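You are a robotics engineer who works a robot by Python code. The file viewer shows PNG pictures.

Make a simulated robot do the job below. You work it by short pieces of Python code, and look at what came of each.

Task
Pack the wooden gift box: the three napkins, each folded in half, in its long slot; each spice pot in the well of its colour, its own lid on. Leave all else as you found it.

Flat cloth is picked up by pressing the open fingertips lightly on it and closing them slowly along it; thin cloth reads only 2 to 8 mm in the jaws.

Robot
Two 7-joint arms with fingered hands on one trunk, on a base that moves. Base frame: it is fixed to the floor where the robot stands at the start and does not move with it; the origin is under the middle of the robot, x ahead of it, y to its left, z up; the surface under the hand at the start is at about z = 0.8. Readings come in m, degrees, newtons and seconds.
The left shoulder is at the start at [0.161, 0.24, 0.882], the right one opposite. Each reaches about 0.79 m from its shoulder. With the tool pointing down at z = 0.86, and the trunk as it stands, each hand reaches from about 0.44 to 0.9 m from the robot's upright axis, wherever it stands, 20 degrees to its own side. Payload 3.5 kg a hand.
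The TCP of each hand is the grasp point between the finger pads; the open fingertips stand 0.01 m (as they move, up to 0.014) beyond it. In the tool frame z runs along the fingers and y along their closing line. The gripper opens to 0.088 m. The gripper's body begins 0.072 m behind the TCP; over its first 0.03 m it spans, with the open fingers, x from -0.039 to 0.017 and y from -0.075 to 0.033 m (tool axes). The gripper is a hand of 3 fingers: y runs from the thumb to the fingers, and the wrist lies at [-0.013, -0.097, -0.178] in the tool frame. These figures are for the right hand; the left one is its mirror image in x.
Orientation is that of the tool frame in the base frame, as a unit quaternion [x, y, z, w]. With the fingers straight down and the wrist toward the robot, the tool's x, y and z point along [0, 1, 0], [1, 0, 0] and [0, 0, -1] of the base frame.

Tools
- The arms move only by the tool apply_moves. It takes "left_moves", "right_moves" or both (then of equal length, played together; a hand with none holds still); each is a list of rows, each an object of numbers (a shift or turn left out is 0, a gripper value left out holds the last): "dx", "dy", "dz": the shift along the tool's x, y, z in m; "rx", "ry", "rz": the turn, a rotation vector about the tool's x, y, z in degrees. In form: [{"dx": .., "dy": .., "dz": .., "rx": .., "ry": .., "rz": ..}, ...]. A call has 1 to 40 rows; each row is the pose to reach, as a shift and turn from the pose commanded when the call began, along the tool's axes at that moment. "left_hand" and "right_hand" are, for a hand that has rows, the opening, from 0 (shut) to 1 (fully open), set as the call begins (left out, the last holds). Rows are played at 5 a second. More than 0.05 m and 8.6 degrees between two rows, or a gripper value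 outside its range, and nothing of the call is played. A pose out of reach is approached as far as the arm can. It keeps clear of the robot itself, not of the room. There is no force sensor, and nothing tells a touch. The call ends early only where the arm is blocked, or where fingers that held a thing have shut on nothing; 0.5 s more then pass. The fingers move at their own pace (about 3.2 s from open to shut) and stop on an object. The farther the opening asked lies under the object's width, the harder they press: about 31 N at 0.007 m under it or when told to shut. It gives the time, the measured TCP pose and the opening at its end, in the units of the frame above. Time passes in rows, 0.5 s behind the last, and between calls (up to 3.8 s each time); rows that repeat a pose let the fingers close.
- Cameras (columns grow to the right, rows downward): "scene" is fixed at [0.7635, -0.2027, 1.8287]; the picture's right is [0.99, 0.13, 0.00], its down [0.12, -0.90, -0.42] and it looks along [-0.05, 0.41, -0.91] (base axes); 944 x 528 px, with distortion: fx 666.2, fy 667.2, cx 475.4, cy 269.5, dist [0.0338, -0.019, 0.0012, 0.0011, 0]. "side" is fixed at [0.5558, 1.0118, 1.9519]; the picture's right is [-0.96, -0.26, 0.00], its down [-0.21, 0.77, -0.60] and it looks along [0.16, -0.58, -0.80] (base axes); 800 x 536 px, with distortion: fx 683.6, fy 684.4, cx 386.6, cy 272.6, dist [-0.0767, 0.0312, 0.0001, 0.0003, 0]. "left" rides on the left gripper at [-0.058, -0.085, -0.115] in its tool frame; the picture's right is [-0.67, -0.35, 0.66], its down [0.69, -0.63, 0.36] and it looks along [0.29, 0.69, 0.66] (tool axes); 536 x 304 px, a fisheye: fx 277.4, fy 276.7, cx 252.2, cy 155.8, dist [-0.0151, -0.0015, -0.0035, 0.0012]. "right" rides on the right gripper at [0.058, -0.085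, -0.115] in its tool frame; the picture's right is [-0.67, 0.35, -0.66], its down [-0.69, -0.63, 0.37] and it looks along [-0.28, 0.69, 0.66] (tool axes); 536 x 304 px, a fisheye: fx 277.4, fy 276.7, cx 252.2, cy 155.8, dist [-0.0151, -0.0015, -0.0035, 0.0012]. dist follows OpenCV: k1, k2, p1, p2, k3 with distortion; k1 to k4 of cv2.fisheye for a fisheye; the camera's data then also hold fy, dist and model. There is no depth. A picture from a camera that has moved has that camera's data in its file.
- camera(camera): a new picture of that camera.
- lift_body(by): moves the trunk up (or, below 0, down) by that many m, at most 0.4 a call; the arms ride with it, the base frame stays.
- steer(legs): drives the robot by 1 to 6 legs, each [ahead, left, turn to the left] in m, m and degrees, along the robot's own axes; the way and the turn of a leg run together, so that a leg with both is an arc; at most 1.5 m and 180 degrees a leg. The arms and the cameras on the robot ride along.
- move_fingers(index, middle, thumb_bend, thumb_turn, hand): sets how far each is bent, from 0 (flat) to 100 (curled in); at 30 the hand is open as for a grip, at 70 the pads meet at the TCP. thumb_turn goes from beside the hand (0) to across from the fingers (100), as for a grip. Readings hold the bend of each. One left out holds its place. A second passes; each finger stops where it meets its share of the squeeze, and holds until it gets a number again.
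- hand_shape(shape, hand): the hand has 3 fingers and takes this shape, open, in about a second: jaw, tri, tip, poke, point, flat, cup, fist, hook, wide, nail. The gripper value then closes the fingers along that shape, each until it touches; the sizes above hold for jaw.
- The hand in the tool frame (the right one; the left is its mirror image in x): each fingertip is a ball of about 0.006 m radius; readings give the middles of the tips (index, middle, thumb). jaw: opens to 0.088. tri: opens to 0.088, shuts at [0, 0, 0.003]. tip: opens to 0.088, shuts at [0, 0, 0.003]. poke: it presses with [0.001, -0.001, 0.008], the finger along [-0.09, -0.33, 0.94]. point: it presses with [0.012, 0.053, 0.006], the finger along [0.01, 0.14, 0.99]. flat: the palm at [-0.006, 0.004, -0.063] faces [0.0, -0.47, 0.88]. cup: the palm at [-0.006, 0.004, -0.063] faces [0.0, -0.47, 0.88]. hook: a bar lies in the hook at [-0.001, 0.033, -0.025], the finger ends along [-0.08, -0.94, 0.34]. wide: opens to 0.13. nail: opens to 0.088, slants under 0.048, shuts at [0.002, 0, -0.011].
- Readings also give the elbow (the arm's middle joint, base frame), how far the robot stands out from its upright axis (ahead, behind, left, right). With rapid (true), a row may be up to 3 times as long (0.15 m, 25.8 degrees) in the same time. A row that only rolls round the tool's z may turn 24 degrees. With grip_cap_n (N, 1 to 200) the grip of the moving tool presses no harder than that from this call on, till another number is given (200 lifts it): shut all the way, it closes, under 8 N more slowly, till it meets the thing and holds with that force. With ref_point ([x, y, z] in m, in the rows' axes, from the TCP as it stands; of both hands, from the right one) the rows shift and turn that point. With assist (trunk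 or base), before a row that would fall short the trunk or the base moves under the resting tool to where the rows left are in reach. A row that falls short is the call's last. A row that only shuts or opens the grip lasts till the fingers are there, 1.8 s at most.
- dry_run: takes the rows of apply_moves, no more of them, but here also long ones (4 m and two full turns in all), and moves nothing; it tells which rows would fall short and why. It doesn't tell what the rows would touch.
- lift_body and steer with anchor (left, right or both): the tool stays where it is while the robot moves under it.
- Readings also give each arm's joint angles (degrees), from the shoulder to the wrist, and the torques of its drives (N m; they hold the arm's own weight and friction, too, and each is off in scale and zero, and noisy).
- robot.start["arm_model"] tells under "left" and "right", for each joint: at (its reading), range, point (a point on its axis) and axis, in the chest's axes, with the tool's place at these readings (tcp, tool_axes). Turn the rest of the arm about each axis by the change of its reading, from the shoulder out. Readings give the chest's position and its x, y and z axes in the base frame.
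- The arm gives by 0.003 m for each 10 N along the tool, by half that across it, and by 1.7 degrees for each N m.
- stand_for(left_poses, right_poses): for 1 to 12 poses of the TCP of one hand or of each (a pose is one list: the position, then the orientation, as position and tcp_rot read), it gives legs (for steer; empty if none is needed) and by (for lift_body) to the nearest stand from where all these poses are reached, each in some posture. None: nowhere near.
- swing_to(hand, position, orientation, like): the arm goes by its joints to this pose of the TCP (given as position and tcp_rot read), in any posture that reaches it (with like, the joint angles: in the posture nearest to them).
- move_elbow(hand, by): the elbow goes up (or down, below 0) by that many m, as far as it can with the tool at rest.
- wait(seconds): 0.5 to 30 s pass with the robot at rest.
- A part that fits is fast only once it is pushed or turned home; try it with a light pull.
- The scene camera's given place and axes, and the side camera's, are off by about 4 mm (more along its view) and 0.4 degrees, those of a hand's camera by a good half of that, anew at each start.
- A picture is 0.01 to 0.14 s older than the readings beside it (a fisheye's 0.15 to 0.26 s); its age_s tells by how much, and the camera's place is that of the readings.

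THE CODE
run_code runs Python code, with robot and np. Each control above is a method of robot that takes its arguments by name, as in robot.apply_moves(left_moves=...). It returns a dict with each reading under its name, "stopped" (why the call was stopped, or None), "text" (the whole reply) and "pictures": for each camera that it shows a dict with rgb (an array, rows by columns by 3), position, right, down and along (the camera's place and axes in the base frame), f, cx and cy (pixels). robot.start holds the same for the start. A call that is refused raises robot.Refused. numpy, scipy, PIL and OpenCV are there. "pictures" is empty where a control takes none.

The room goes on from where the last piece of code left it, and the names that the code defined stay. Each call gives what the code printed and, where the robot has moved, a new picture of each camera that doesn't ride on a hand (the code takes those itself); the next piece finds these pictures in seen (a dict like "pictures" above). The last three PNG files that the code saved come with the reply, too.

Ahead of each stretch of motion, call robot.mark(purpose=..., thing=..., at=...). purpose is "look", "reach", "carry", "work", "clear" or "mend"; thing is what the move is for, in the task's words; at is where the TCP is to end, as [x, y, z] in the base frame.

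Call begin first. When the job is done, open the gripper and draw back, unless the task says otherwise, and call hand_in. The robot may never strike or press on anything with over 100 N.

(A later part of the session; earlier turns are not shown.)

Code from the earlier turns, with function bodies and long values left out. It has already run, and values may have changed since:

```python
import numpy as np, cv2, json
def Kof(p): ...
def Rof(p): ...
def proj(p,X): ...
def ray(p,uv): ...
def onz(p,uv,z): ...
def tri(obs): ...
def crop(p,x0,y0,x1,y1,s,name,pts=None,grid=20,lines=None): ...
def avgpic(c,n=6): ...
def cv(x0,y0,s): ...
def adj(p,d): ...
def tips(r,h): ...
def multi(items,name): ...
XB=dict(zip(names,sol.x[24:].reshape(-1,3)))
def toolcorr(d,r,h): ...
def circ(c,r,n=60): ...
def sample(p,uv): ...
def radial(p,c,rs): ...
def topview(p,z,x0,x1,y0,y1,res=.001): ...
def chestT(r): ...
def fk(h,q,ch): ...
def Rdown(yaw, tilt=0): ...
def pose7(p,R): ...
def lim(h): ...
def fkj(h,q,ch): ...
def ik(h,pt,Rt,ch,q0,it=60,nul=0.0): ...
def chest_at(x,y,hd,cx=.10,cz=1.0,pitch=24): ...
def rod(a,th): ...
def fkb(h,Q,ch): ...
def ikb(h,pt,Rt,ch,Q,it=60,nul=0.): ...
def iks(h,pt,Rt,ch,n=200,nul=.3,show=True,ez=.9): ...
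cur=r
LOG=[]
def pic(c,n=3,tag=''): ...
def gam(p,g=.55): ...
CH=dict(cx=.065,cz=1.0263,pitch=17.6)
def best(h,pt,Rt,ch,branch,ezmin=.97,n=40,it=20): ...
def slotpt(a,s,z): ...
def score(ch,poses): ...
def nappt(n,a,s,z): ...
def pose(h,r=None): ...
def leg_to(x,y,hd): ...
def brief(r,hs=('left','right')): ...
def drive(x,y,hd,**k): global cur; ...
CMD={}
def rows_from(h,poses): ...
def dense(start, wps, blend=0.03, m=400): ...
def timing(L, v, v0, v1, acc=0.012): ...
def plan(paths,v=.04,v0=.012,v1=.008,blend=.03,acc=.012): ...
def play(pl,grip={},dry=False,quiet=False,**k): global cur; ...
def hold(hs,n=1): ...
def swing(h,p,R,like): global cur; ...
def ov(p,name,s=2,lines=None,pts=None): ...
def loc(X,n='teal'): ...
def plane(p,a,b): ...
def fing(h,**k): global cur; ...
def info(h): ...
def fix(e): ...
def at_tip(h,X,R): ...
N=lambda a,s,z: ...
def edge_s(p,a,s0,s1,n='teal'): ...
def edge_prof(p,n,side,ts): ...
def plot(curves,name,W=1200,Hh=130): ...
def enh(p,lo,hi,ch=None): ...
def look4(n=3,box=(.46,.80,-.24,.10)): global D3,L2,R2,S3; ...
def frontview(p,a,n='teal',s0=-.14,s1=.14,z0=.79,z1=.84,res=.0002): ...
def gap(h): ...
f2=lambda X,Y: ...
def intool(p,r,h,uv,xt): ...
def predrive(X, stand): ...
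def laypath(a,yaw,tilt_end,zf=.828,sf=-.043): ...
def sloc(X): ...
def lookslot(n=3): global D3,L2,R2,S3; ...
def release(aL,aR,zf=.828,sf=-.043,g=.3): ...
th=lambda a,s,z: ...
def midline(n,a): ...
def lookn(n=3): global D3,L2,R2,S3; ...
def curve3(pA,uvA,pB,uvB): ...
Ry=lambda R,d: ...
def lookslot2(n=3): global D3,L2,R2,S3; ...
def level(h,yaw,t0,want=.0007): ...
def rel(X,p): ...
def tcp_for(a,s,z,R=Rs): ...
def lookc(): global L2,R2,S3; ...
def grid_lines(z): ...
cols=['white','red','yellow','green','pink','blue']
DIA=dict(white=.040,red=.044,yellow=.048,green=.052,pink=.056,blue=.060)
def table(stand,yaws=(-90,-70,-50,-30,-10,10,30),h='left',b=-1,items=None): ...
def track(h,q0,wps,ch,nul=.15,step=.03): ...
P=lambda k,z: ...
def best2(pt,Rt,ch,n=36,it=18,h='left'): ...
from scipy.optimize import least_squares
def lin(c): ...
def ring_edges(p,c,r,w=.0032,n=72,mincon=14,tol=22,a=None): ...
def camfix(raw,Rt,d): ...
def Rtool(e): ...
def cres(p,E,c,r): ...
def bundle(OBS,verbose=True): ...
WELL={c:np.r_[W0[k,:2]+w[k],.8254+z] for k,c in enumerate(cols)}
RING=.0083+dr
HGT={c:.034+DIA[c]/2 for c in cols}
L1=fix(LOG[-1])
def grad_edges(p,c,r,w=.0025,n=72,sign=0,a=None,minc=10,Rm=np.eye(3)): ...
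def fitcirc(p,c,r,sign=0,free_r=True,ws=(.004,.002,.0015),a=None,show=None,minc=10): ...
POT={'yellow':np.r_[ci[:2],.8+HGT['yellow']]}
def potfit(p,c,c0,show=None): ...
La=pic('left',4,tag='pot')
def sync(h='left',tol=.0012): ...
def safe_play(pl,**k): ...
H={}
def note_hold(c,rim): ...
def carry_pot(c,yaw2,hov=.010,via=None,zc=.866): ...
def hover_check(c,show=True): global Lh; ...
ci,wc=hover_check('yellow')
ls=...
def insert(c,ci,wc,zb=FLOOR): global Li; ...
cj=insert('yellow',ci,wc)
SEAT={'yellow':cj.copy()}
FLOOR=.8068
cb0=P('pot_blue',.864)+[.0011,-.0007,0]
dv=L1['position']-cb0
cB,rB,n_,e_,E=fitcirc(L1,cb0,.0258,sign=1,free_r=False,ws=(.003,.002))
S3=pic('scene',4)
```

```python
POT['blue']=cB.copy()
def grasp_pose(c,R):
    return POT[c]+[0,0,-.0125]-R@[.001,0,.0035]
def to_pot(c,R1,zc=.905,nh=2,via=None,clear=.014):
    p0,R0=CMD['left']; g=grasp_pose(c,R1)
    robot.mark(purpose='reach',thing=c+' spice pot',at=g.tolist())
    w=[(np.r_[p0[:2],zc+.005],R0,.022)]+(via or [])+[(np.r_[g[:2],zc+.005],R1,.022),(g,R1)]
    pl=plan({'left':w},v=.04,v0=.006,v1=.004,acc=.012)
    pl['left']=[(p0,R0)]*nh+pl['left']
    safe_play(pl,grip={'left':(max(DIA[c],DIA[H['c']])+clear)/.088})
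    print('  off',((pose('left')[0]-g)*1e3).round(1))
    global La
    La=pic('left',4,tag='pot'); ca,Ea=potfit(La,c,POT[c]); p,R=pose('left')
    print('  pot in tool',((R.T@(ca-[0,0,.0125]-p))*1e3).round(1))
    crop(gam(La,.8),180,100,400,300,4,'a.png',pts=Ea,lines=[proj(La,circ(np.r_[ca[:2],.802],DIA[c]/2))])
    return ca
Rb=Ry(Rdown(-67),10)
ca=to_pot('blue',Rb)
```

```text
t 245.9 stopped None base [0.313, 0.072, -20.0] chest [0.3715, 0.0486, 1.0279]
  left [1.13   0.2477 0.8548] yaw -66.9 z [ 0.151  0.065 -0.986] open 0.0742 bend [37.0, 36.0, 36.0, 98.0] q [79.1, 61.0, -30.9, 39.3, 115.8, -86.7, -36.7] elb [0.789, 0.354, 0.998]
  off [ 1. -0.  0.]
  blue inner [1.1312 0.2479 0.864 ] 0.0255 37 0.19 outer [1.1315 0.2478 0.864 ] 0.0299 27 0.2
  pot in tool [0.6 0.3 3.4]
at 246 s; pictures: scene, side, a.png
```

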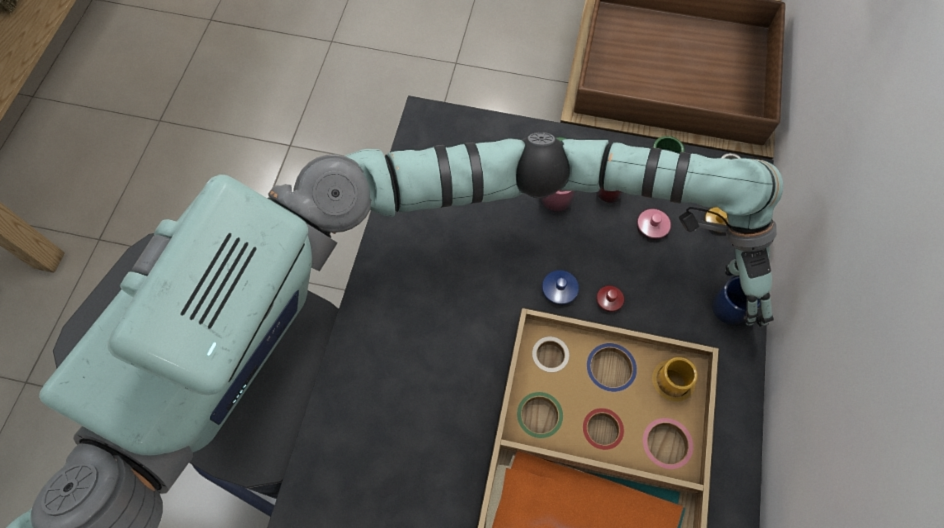

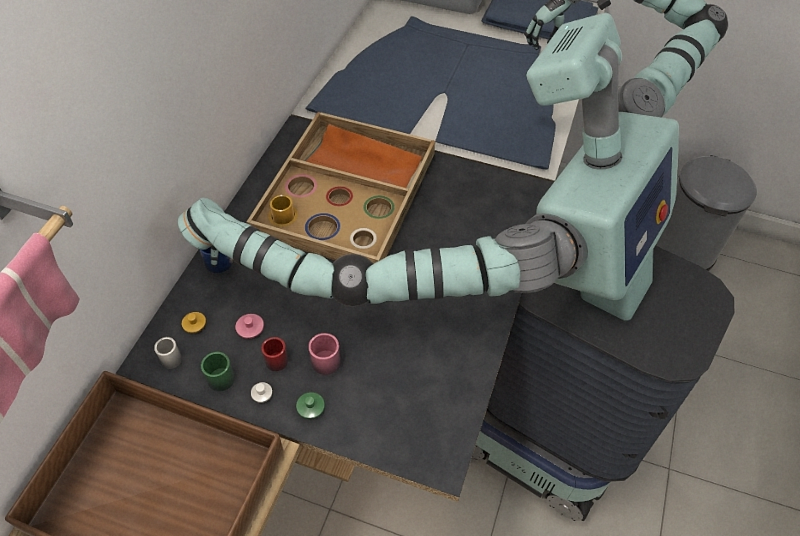

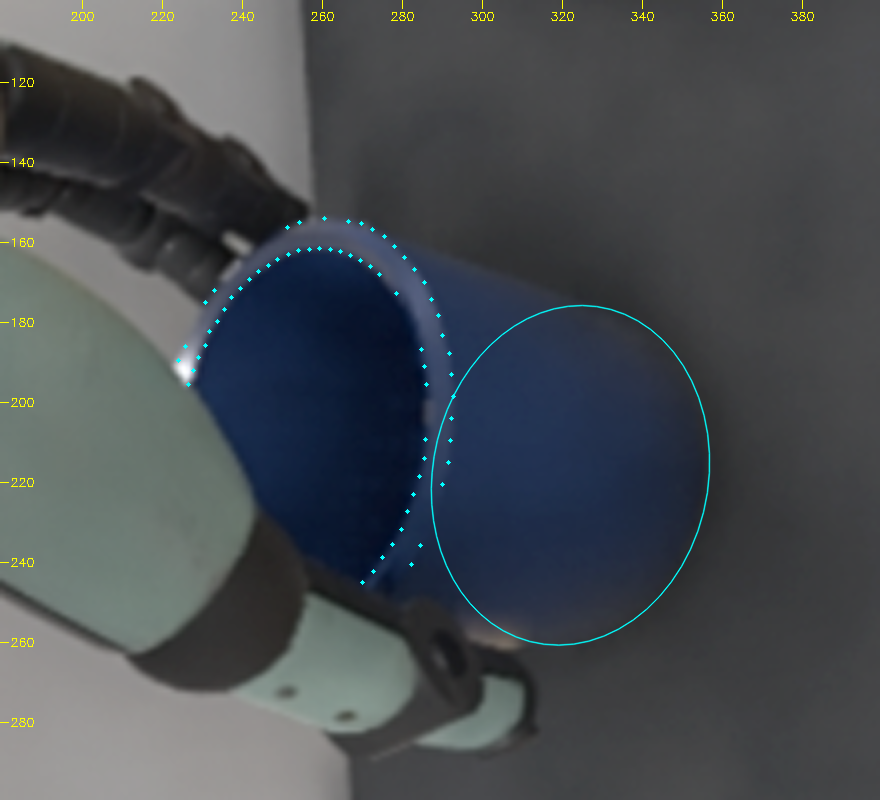

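```python
def grip_pot(c,ca):
    play(hold(['left'],1),grip={'left':0},grip_cap_n=12,quiet=True)
    Lb=pic('left',4,tag='pot'); cb,Eb=potfit(Lb,c,ca)
    print('  open',cur['left_opening'],'moved',((cb-ca)*1e3).round(1))
    assert abs(cur['left_opening']-(DIA[c]-.007))<.005 and np.linalg.norm(cb-ca)<.004
    sync(); note_hold(c,cb)
grip_pot('blue',ca)
carry_pot('blue',-62,zc=.872,via=[(np.array([1.01,.195,.93]),Ry(Rdown(-64),10),.05)])
ci,wc=hover_check('blue')
```

```text
blue inner [1.1303 0.2483 0.864 ] 0.0255 37 0.21 outer [1.1304 0.2484 0.864 ] 0.0296 27 0.23
  open 0.0521 moved [-0.9  0.4  0. ]
t 252.0 stopped None base [0.3129, 0.072, -20.0] chest [0.3711, 0.0485, 1.028]
  left [0.9396 0.1139 0.8899] yaw -61.7 z [ 0.147  0.078 -0.986] open 0.0521 bend [47.0, 46.0, 46.0, 100.0] q [68.2, 80.0, -37.5, 111.5, 100.7, -75.1, 25.4] elb [0.74, 0.441, 1.02]
  blue inner [0.9407 0.1145 0.8999] 0.0255 35 0.26 outer [0.941  0.1144 0.8999] 0.0294 13 0.34
  rim vs expected [0.22 0.12 0.  ] well vs model [ 0.42 -0.07  0.  ] 31 pot-well [ 0.01 -0.11] tilt [0.32 0.19]
at 252 s; pictures: scene, side, a.png
```

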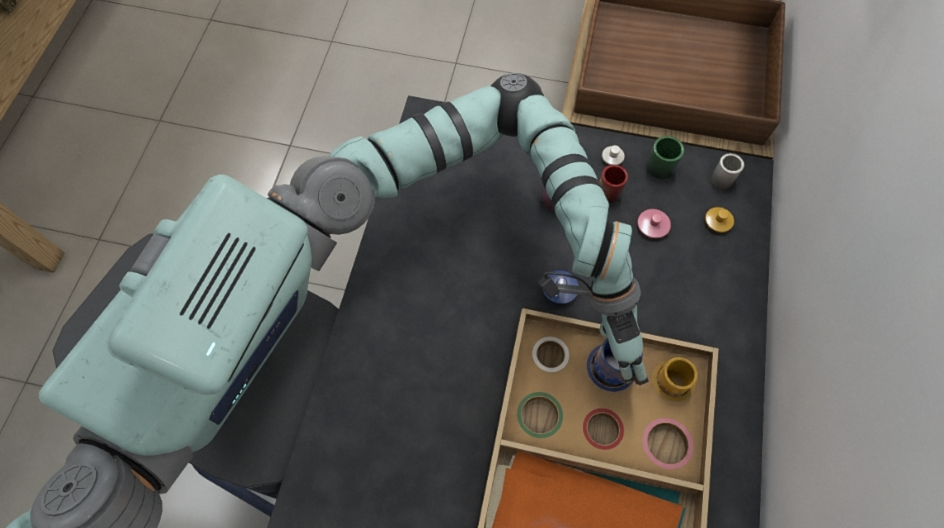

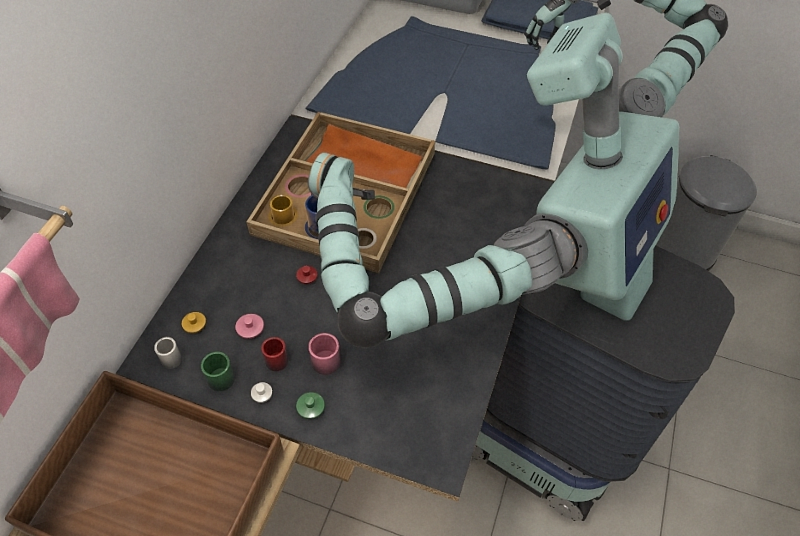

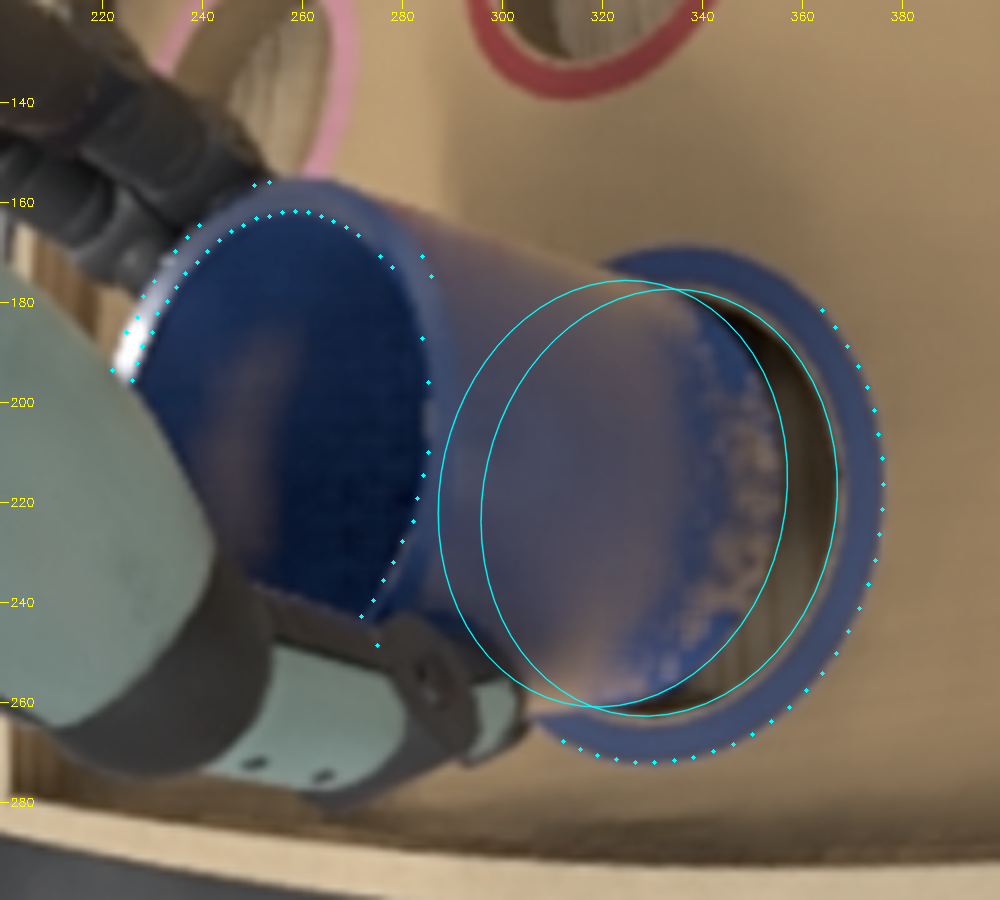

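```python
def seat(c,ci,wc):
    up=pose('left')[1]@H['up']; cb_=ci.copy(); cb_[:2]-=up[:2]*HGT[c]*.8
    SEAT[c]=insert(c,cb_,wc,zb=FLOOR); WELL[c][:2]=(WELL[c][:2]+wc[:2])/2
seat('blue',ci,wc)
```

```text
t 253.9 stopped None base [0.3129, 0.072, -20.0] chest [0.3705, 0.0485, 1.0281]
  left [0.9398 0.1137 0.862 ] yaw -61.6 z [ 0.146  0.08  -0.986] open 0.0528 bend [47.0, 46.0, 46.0, 99.0] q [64.8, 78.7, -38.2, 111.7, 96.2, -71.9, 24.6] elb [0.739, 0.442, 1.007]
  blue inner [0.9406 0.1143 0.872 ] 0.0257 35 0.21 outer [0.9415 0.1157 0.872 ] 0.0307 21 0.3
  lag [ 0.1 -0.8  1.4] rim-well [ 0.   -0.26] rim z 0.872 exp 0.8708 dtq [-0.8 -0.3 -1.5  0.4  0.2 -0.2  0. ]
at 254 s; pictures: scene, side, a.png
```

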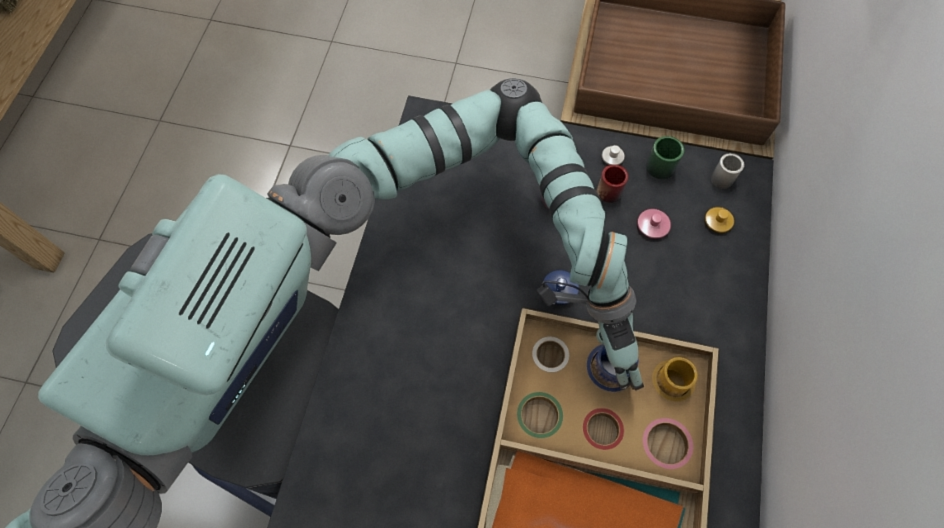

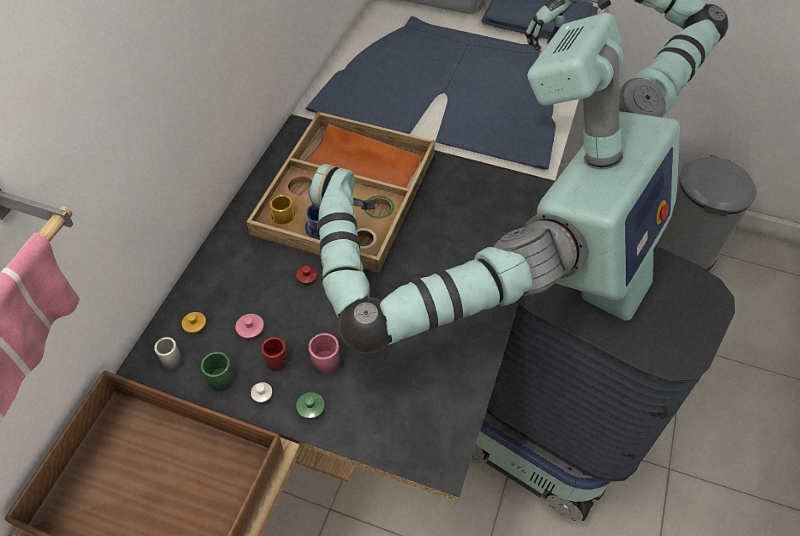

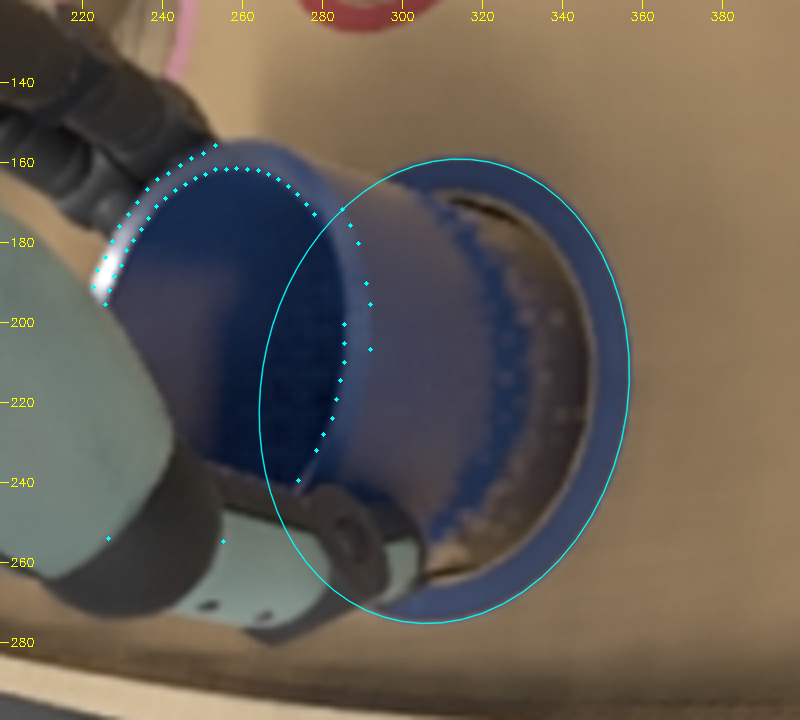

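```python
FLOOR=.8074
STB=(.34,.135,0.)
ch=chest_at(*STB,**CH); yaws=(-80,-60,-45,-30,-15,0,15,30); print(yaws)
for k in ['pot_red','pot_pink','pot_green','pot_white']+['lid_'+c for c in cols]+['w_'+c for c in cols]:
    z_=.84 if k.startswith('lid') else .89
    row=[]
    for y in yaws:
        o=best2(P(k,z_),Rdown(y),ch,n=60); row.append('   -   ' if o is None else f'{o[3]:3.0f}/{o[0][3]:3.0f}')
    print(f'{k:11s}',' '.join(row))
print({k:v for k,v in cur.items() if 'out' in k or 'stand' in k})
```

```text
(-80, -60, -45, -30, -15, 0, 15, 30)
pot_red      24/ 80  28/ 90  30/ 97  29/103  25/108  26/112  31/113  31/113
pot_pink     22/106  22/114  13/120  19/125  14/130  11/133  10/134  10/134
pot_green    13/ 15  45/ 49  47/ 62  41/ 71  38/ 78  35/ 83  40/ 86  39/ 86
pot_white      -       -       -       -     22/ 24  36/ 38  41/ 43  39/ 41
lid_white    23/ 68  27/ 80  24/ 88  20/ 95  22/101  21/105  23/108  24/109
lid_red      45/ 87  47/ 97  42/102  38/106  35/109  35/109  38/106  29/103
lid_yellow     -       -       -     34/ 36  46/ 48  51/ 53  53/ 55  49/ 51
lid_green    19/ 94  -8/103 -24/110 -27/118 -28/124 -27/128 -22/128  15/129
lid_pink     37/ 57  46/ 72  43/ 80  40/ 87  40/ 92  43/ 95  46/ 95  48/ 93
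lid_blue     34/110  26/118  21/123  17/127  16/128  16/128  18/126  16/122
w_white      39/105  32/112  29/115  27/117  27/117  29/115  26/111  18/105
w_red        47/ 66  51/ 76  52/ 80  51/ 82  48/ 81  43/ 77  38/ 70  32/ 60
w_yellow     24/ 26  49/ 51  55/ 59  54/ 64  54/ 65  50/ 63  45/ 57  38/ 47
w_green      49/ 95  43/101  40/104  40/104  42/102  37/ 99  26/ 93  21/ 86
w_pink         -     25/ 27  37/ 40  38/ 45  35/ 44  29/ 37  11/ 13    -   
w_blue       53/ 77  57/ 87  52/ 92  50/ 94  49/ 95  51/ 93  43/ 89  33/ 82
{"left joints allow a turn about the tool's z of": [100.0, -90.0], 'stands out': [0.63, 0.25, 0.56, 0.59]}
at 254 s; pictures: none, as the robot has not moved
```

```python
for c in ('red','pink','green','white'): POT[c]=np.r_[XB['pot_'+c][:2]+[.0014,-.0005],.8+HGT[c]]
p0,R0=CMD['left']
robot.mark(purpose='clear',thing='blue spice pot',at=(p0+[0,0,.06]).tolist())
tgt=predrive(P('pot_red',.93),STB)
pl=plan({'left':[(np.r_[p0[:2],.92],R0,.022),(tgt,Rdown(-65))]},v=.035,v0=.006,v1=.008,acc=.012)
pl['left']=[(p0,R0)]*2+pl['left']
safe_play(pl,grip={'left':.80})
robot.mark(purpose='reach',thing='red spice pot',at=P('pot_red',.847).tolist())
drive(*STB)
L1=pic('left',5,tag='pot')
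ov(gam(L1,.8),'a.png',s=3,lines=[proj(L1,circ(POT[c],DIA[c]/2)) for c in ('red','pink','green','white')]+[proj(L1,circ(XB['lid_'+c],DIA[c]/2)) for c in cols])
```

```text
t 257.1 stopped None base [0.3129, 0.072, -20.0] chest [0.3711, 0.0487, 1.028]
  left [0.9672 0.1622 0.9307] yaw -64.7 z [-0.007 -0.006 -1.   ] open 0.0696 bend [38.0, 38.0, 38.0, 98.0] q [69.5, 82.9, -33.4, 95.1, 125.7, -82.0, 8.0] elb [0.734, 0.449, 1.035]
t 259.0 stopped None base [0.3407, 0.1337, -0.3] chest [0.402, 0.1332, 1.028]
  left [0.9239 0.4427 0.93  ] yaw -44.8 z [-0.004 -0.006 -1.   ] open 0.0696 bend [38.0, 38.0, 38.0, 98.0] q [69.5, 82.9, -33.4, 95.2, 125.5, -82.0, 8.1] elb [0.607, 0.633, 1.035]
  right [ 0.7455 -0.2603  0.9928] yaw 54.8 z [-0.007 -0.008 -1.   ] open 0.0248 bend [59.0, 59.0, 58.0, 100.0] q [129.6, 125.7, -96.1, 114.3, -76.9, 89.2, 114.1] elb [0.424, -0.393, 1.099]
at 259 s; pictures: scene, side, a.png
```

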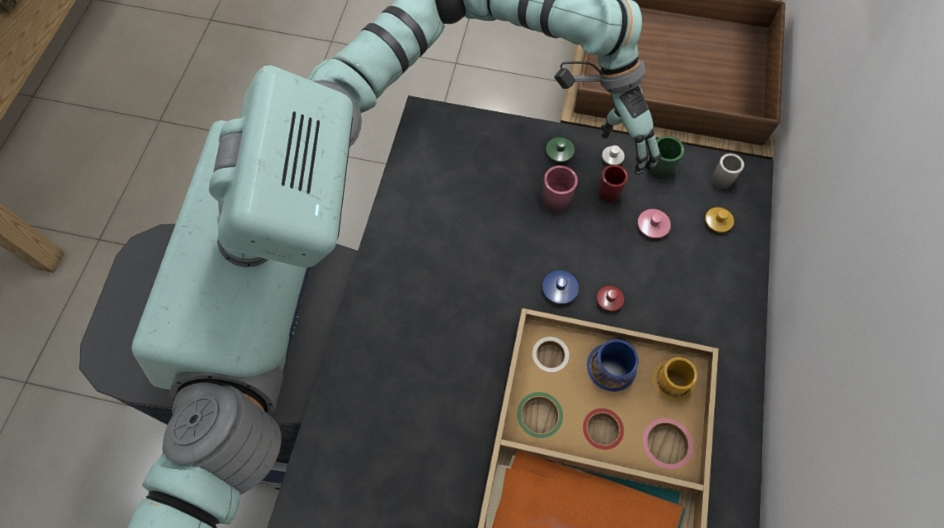

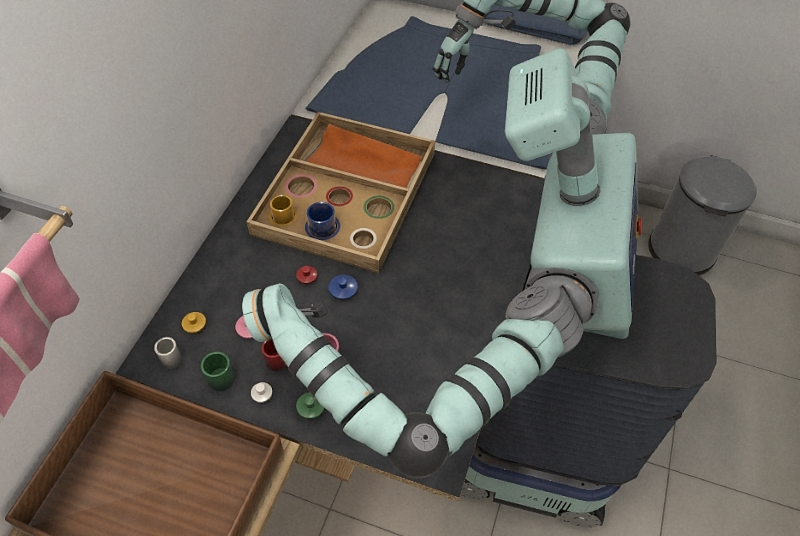

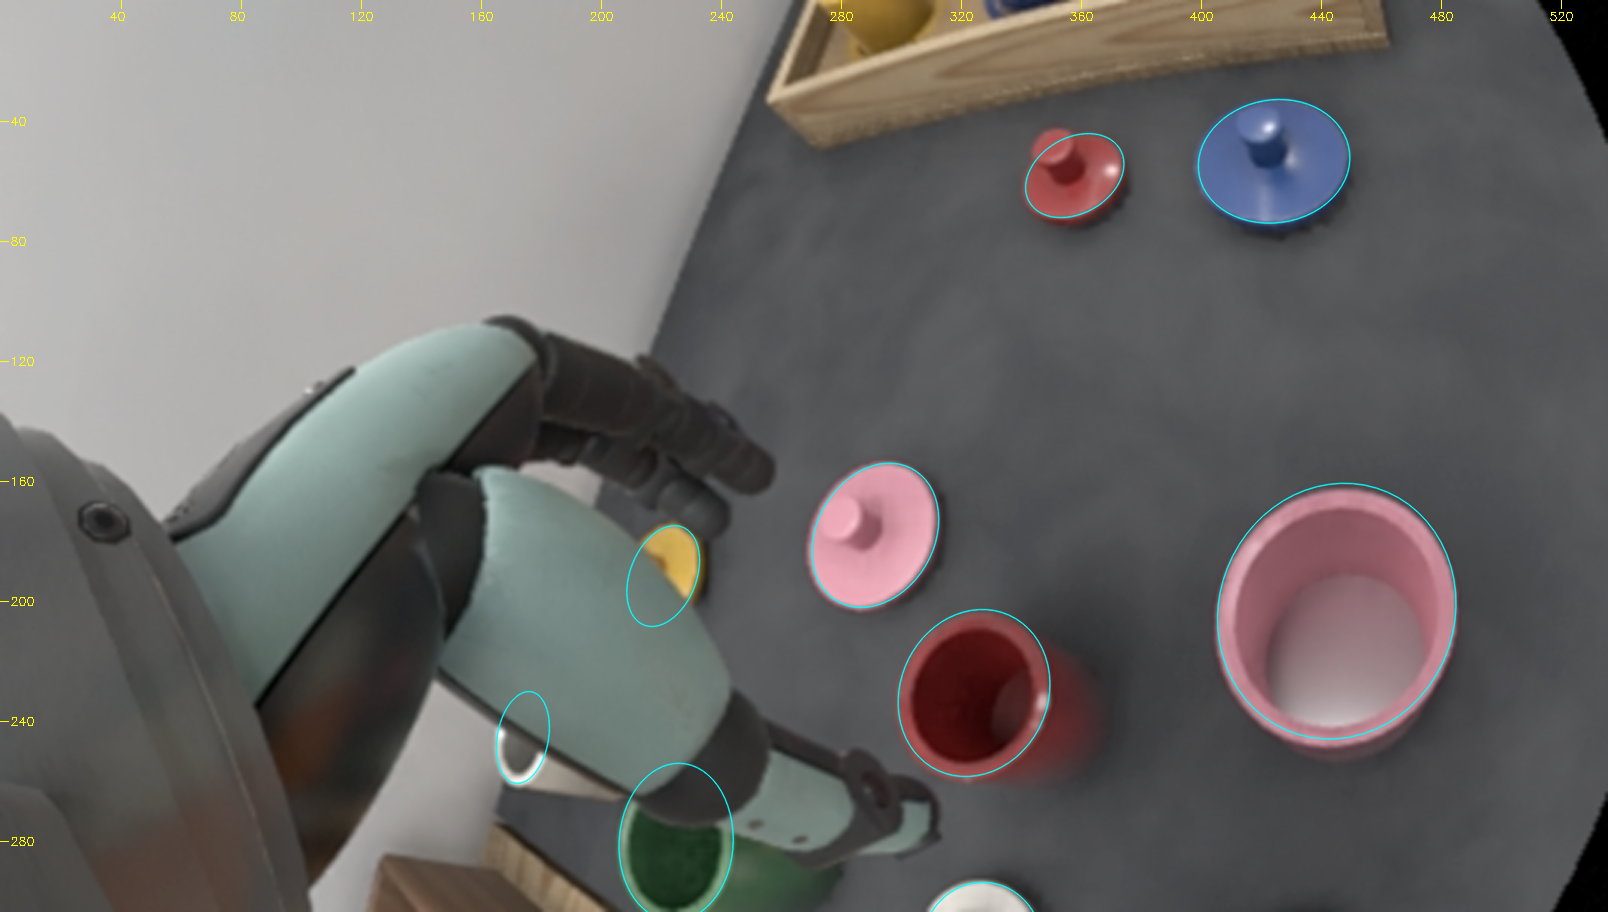

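```python
for c in ('red','pink','green'):
    q,_=potfit(L1,c,POT[c]); print(c,((q-POT[c])*1e3).round(1))
    if np.linalg.norm(q-POT[c])<.004 and c!='green': POT[c]=q
Rr=Rdown(-45); g=grasp_pose('red',Rr)
safe_play(plan({'left':[(g+[0,0,.04],Rr),(g,Rr)]},v=.025,v0=.008,v1=.004,acc=.01,blend=.015),grip={'left':.058/.088})
La=pic('left',4,tag='pot'); ca,Ea=potfit(La,'red',POT['red']); p,R=pose('left'); off=R.T@(ca-[0,0,.0125]-p); print('pot in tool',(off*1e3).round(1))
assert abs(off[0]-.001)<.002 and abs(off[1])<.002
grip_pot('red',ca)
Lb=fix(LOG[-1]); crop(gam(Lb,.8),180,100,400,300,4,'a.png',lines=[proj(Lb,circ(p+R@H['rim'],.022))])
```

```text
red inner [0.925  0.4436 0.856 ] 0.0177 63 0.16 outer [0.9252 0.4436 0.856 ] 0.0221 70 0.13
red [0.  0.9 0. ]
  pink inner [0.8341 0.4199 0.862 ] 0.0238 59 0.08 outer [0.8341 0.4199 0.862 ] 0.0281 72 0.09
pink [0.  1.5 0. ]
  green inner [1.0131 0.5074 0.86  ] 0.0215 37 0.18 outer [1.0132 0.5072 0.86  ] 0.0258 27 0.15
green [-0.4  1.   0. ]
t 260.5 stopped None base [0.3407, 0.1336, -0.3] chest [0.4018, 0.1325, 1.028]
  left [0.9247 0.442  0.847 ] yaw -44.8 z [ 0.002  0.005 -1.   ] open 0.0578 bend [44.0, 44.0, 44.0, 99.0] q [59.0, 79.8, -33.6, 97.3, 115.6, -70.9, 2.4] elb [0.6, 0.635, 0.999]
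  red inner [0.9233 0.4428 0.856 ] 0.0175 43 0.17 outer [0.9234 0.4427 0.856 ] 0.0216 38 0.13
pot in tool [-0.4 -1.5  3.5]
  red inner [0.9254 0.4424 0.856 ] 0.0177 42 0.15 outer [0.9253 0.4423 0.856 ] 0.0218 33 0.16
  open 0.037 moved [ 2.  -0.3  0. ]
at 262 s; pictures: scene, side, a.png
```

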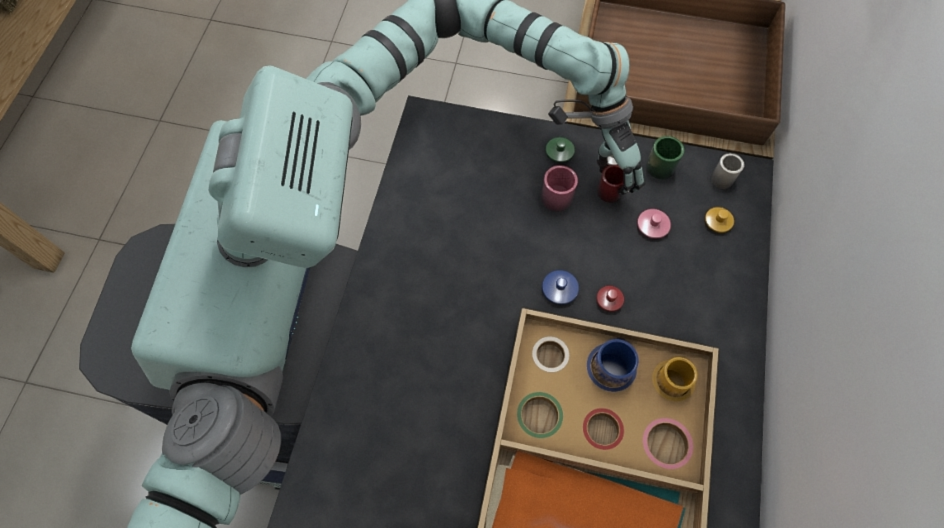

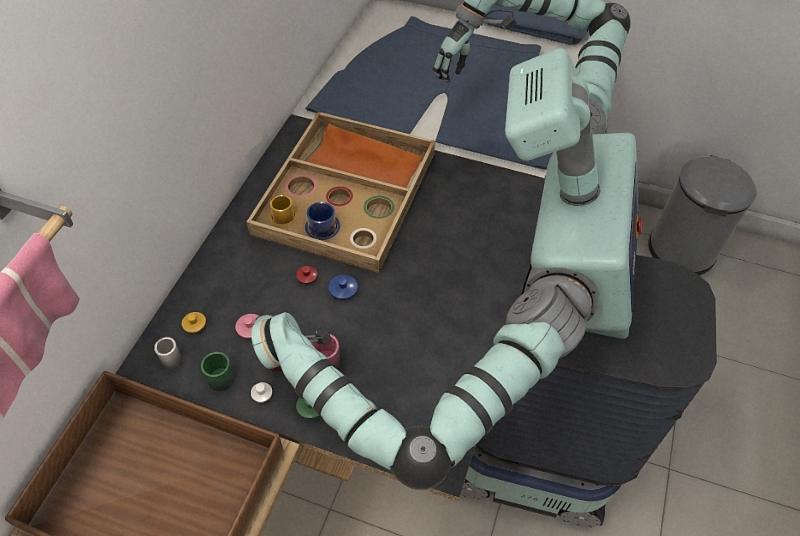

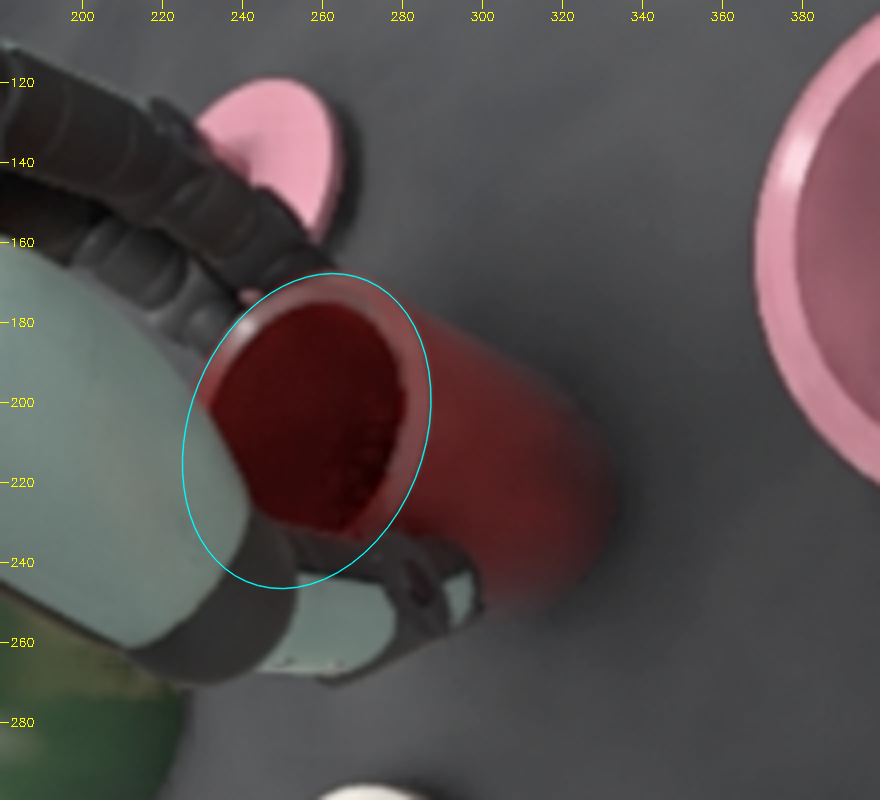

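```python
def footfit(p,c,bot):
    dv=p['position']-bot; a0=np.arctan2(dv[1],dv[0]); a=a0+np.radians(np.linspace(-68,68,35))
    cb_,r_,n_,e_,E=fitcirc(p,bot,DIA[c]/2,sign=0,free_r=False,ws=(.003,.0018),a=a,minc=8)
    return cb_,n_,e_,E
def hover_check(c):
    global Lh
    Lh=pic('left',6,tag='hover'); p,R=pose('left'); rim=p+R@H['rim']
    ci,E=potfit(Lh,c,rim)
    E2=ring_edges(Lh,WELL[c],DIA[c]/2+RING,tol=35)
    if len(E2)>=12:
        s=least_squares(lambda x:np.r_[cres(Lh,E2,WELL[c]+[x[0],x[1],0],DIA[c]/2+RING)/.3,x/.002],np.zeros(2),loss='cauchy',x_scale=1e-3); wc=WELL[c]+[*s.x,0]
    else: wc=WELL[c].copy()
    bot=ci-(R@H['up'])*(HGT[c]-.002); bf,n_,e_,E3=footfit(Lh,c,bot)
    print('  rim vs expected',((ci-rim)*1e3).round(2),'well vs model',((wc-WELL[c])*1e3).round(2),len(E2),'rim-well',((ci-wc)[:2]*1e3).round(2),'tilt',np.degrees((R@H['up'])[:2]).round(2))
    print('  foot vs model',((bf-bot)*1e3).round(2),n_,e_,'foot-well',((bf-wc)[:2]*1e3).round(2))
    crop(gam(Lh,.8),200,130,400,300,5,'a.png',pts=np.r_[E,E2,E3],lines=[proj(Lh,circ(bot,DIA[c]/2)),proj(Lh,circ(wc,DIA[c]/2+.0012))])
    return ci,wc,bf
carry_pot('red',-50,zc=.889)
ci,wc,bf=hover_check('red')
```

```text
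t 267.4 stopped None base [0.3407, 0.1336, -0.3] chest [0.4024, 0.1309, 1.028]
  left [0.9316 0.0182 0.8831] yaw -50.1 z [ 0.001 -0.004 -1.   ] open 0.0356 bend [54.0, 54.0, 54.0, 100.0] q [99.5, 25.1, -59.1, 78.9, 89.5, -79.6, 46.7] elb [0.764, 0.363, 1.009]
  red inner [0.932  0.019  0.8919] 0.0177 38 0.27 outer [0.9318 0.0189 0.8919] 0.0216 26 0.24
  rim vs expected [-0.41  0.24  0.  ] well vs model [0.2  1.39 0.  ] 34 rim-well [-0.17 -1.19] tilt [0.07 0.5 ]
  foot vs model [1.11 0.97 0.  ] 32 0.21 foot-well [ 0.88 -0.7 ]
at 267 s; pictures: scene, side, a.png
```

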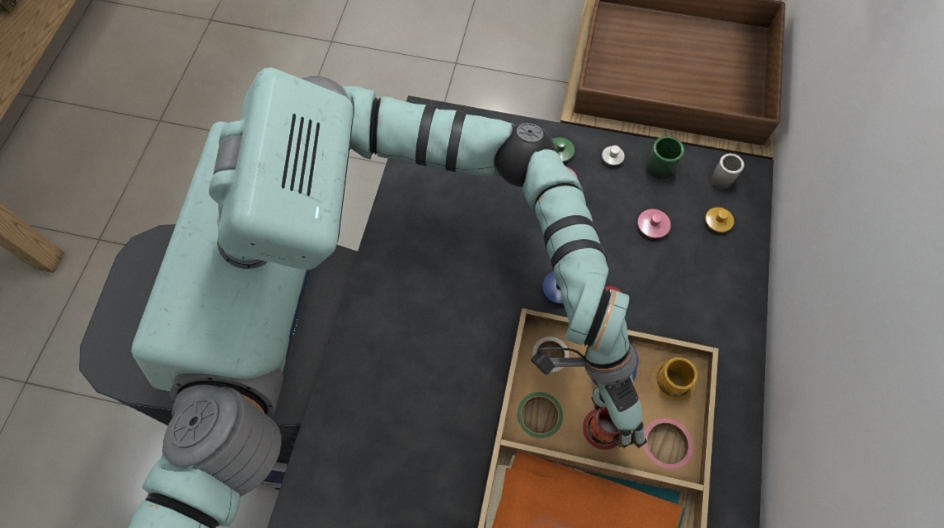

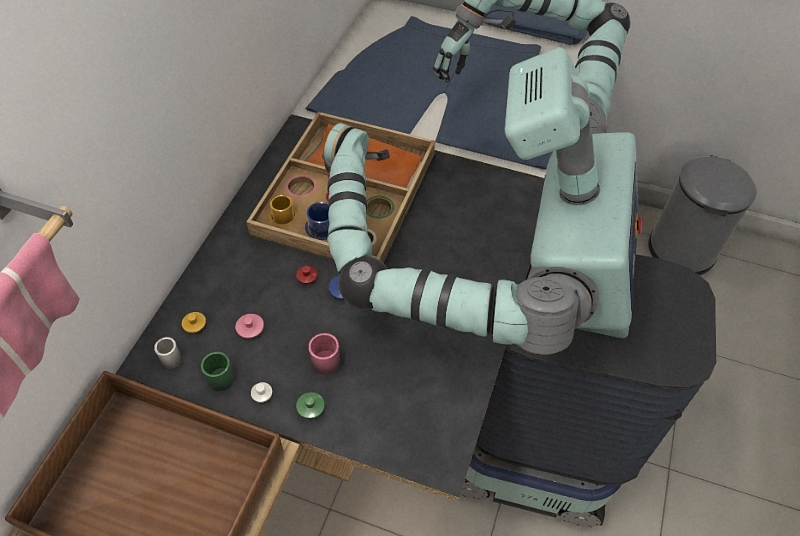

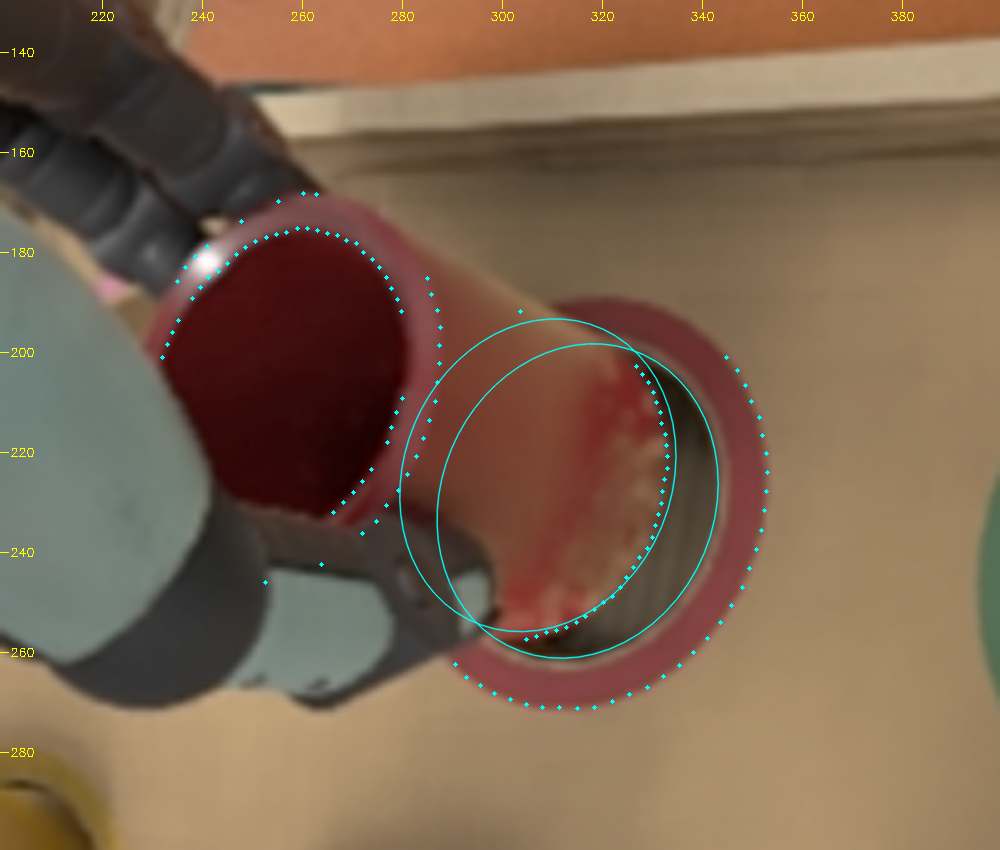

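```python
hs=[e for e in LOG if e['tag']=='hover']
for e,c,rim in zip(hs,('yellow','blue'),([1.0344,.1068,.8936],[.9407,.1145,.8999])):
    p_=fix(e); bot=np.array(rim)-[0,0,HGT[c]-.002]; b_,n_,e_,_=footfit(p_,c,bot); dv=(bot-p_['position'])[:2]; dv/=np.linalg.norm(dv)
    print(c,((b_-bot)*1e3).round(2),'along',round((b_-bot)[:2]@dv*1e3,2),'across',round((b_-bot)[:2]@[-dv[1],dv[0]]*1e3,2),n_,e_)
```

```text
yellow [ 0.53 -0.03  0.  ] along 0.51 across 0.14 35 0.14
blue [ 0.65 -0.18  0.  ] along 0.68 across 0.04 28 0.18
at 267 s; pictures: none, as the robot has not moved
```

```python
def seat(c,ci,wc,bf):
    dv=(bf-Lh['position'])[:2]; dv/=np.linalg.norm(dv); f=bf[:2]-.00055*dv
    cb_=np.r_[f*.85+ci[:2]*.15,ci[2]]; print('  shift',((wc-cb_)[:2]*1e3).round(2))
    SEAT[c]=insert(c,cb_,wc,zb=FLOOR); WELLB[c]=wc.copy()
WELLB={}
seat('red',ci,wc,bf)
```

```text
shift [-0.27  0.65]
t 269.2 stopped None base [0.3407, 0.1336, -0.3] chest [0.4022, 0.131, 1.0281]
  left [0.9311 0.0186 0.855 ] yaw -50.1 z [ 0.001 -0.004 -1.   ] open 0.0356 bend [54.0, 54.0, 54.0, 100.0] q [96.6, 24.5, -60.2, 79.2, 86.1, -77.1, 46.0] elb [0.762, 0.364, 0.992]
  red inner [0.9321 0.0194 0.8638] 0.0177 42 0.25 outer [0.9319 0.0194 0.8638] 0.0217 22 0.24
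  lag [ 0.2 -0.4  0.6] rim-well [-0.1  -0.78] rim z 0.8638 exp 0.8634 dtq [-0.7 -1.1 -0.8  0.2  0.1 -0.  -0. ]
at 269 s; pictures: scene, side, a.png
```

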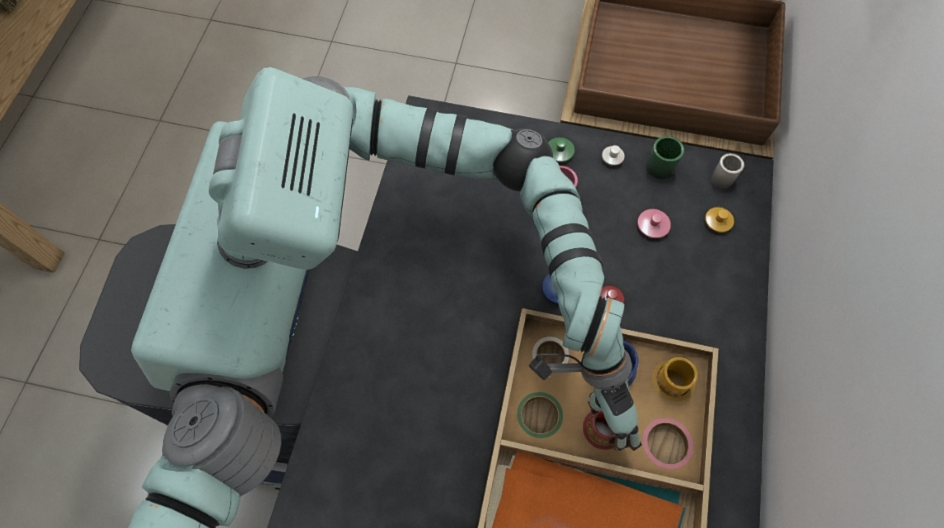

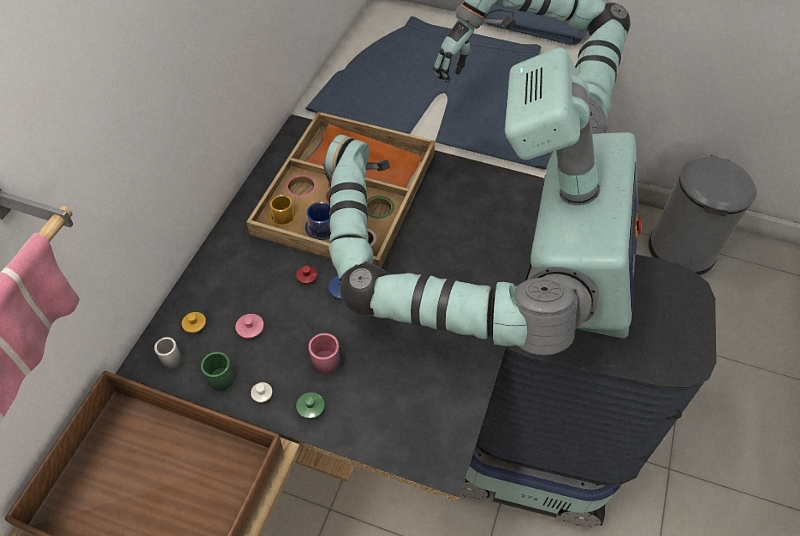

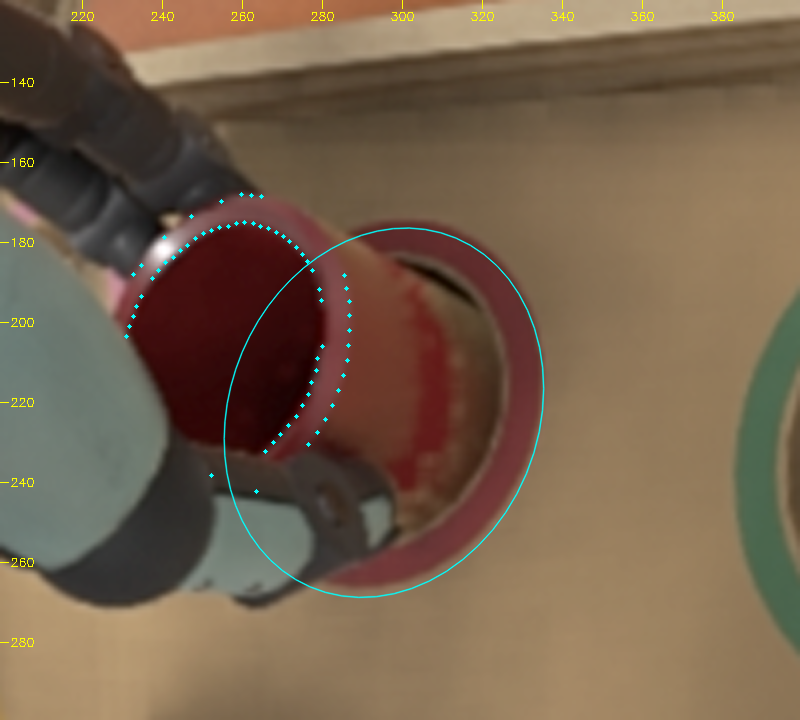

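```python
ca=to_pot('pink',Rdown(-65),zc=.912)
p,R=pose('left'); off=R.T@(ca-[0,0,.0125]-p)
assert abs(off[0]-.001)<.002 and abs(off[1])<.0025
grip_pot('pink',ca)
```

```text
t 275.1 stopped None base [0.3407, 0.1336, -0.3] chest [0.4015, 0.1325, 1.0281]
  left [0.8332 0.4193 0.853 ] yaw -64.8 z [ 0.001  0.004 -1.   ] open 0.0723 bend [38.0, 38.0, 37.0, 98.0] q [48.2, 90.7, -27.6, 112.4, 130.8, -68.8, -15.5] elb [0.552, 0.657, 1.03]
  off [ 0.  -0.2 -0. ]
  pink inner [0.8334 0.4184 0.862 ] 0.0237 39 0.15 outer [0.8333 0.4183 0.862 ] 0.0278 44 0.11
  pot in tool [-0.2  0.9  3.5]
  pink inner [0.8337 0.4189 0.862 ] 0.0238 38 0.16 outer [0.8336 0.4189 0.862 ] 0.028 41 0.16
  open 0.0492 moved [0.3 0.5 0. ]
at 277 s; pictures: scene, side, a.png
```

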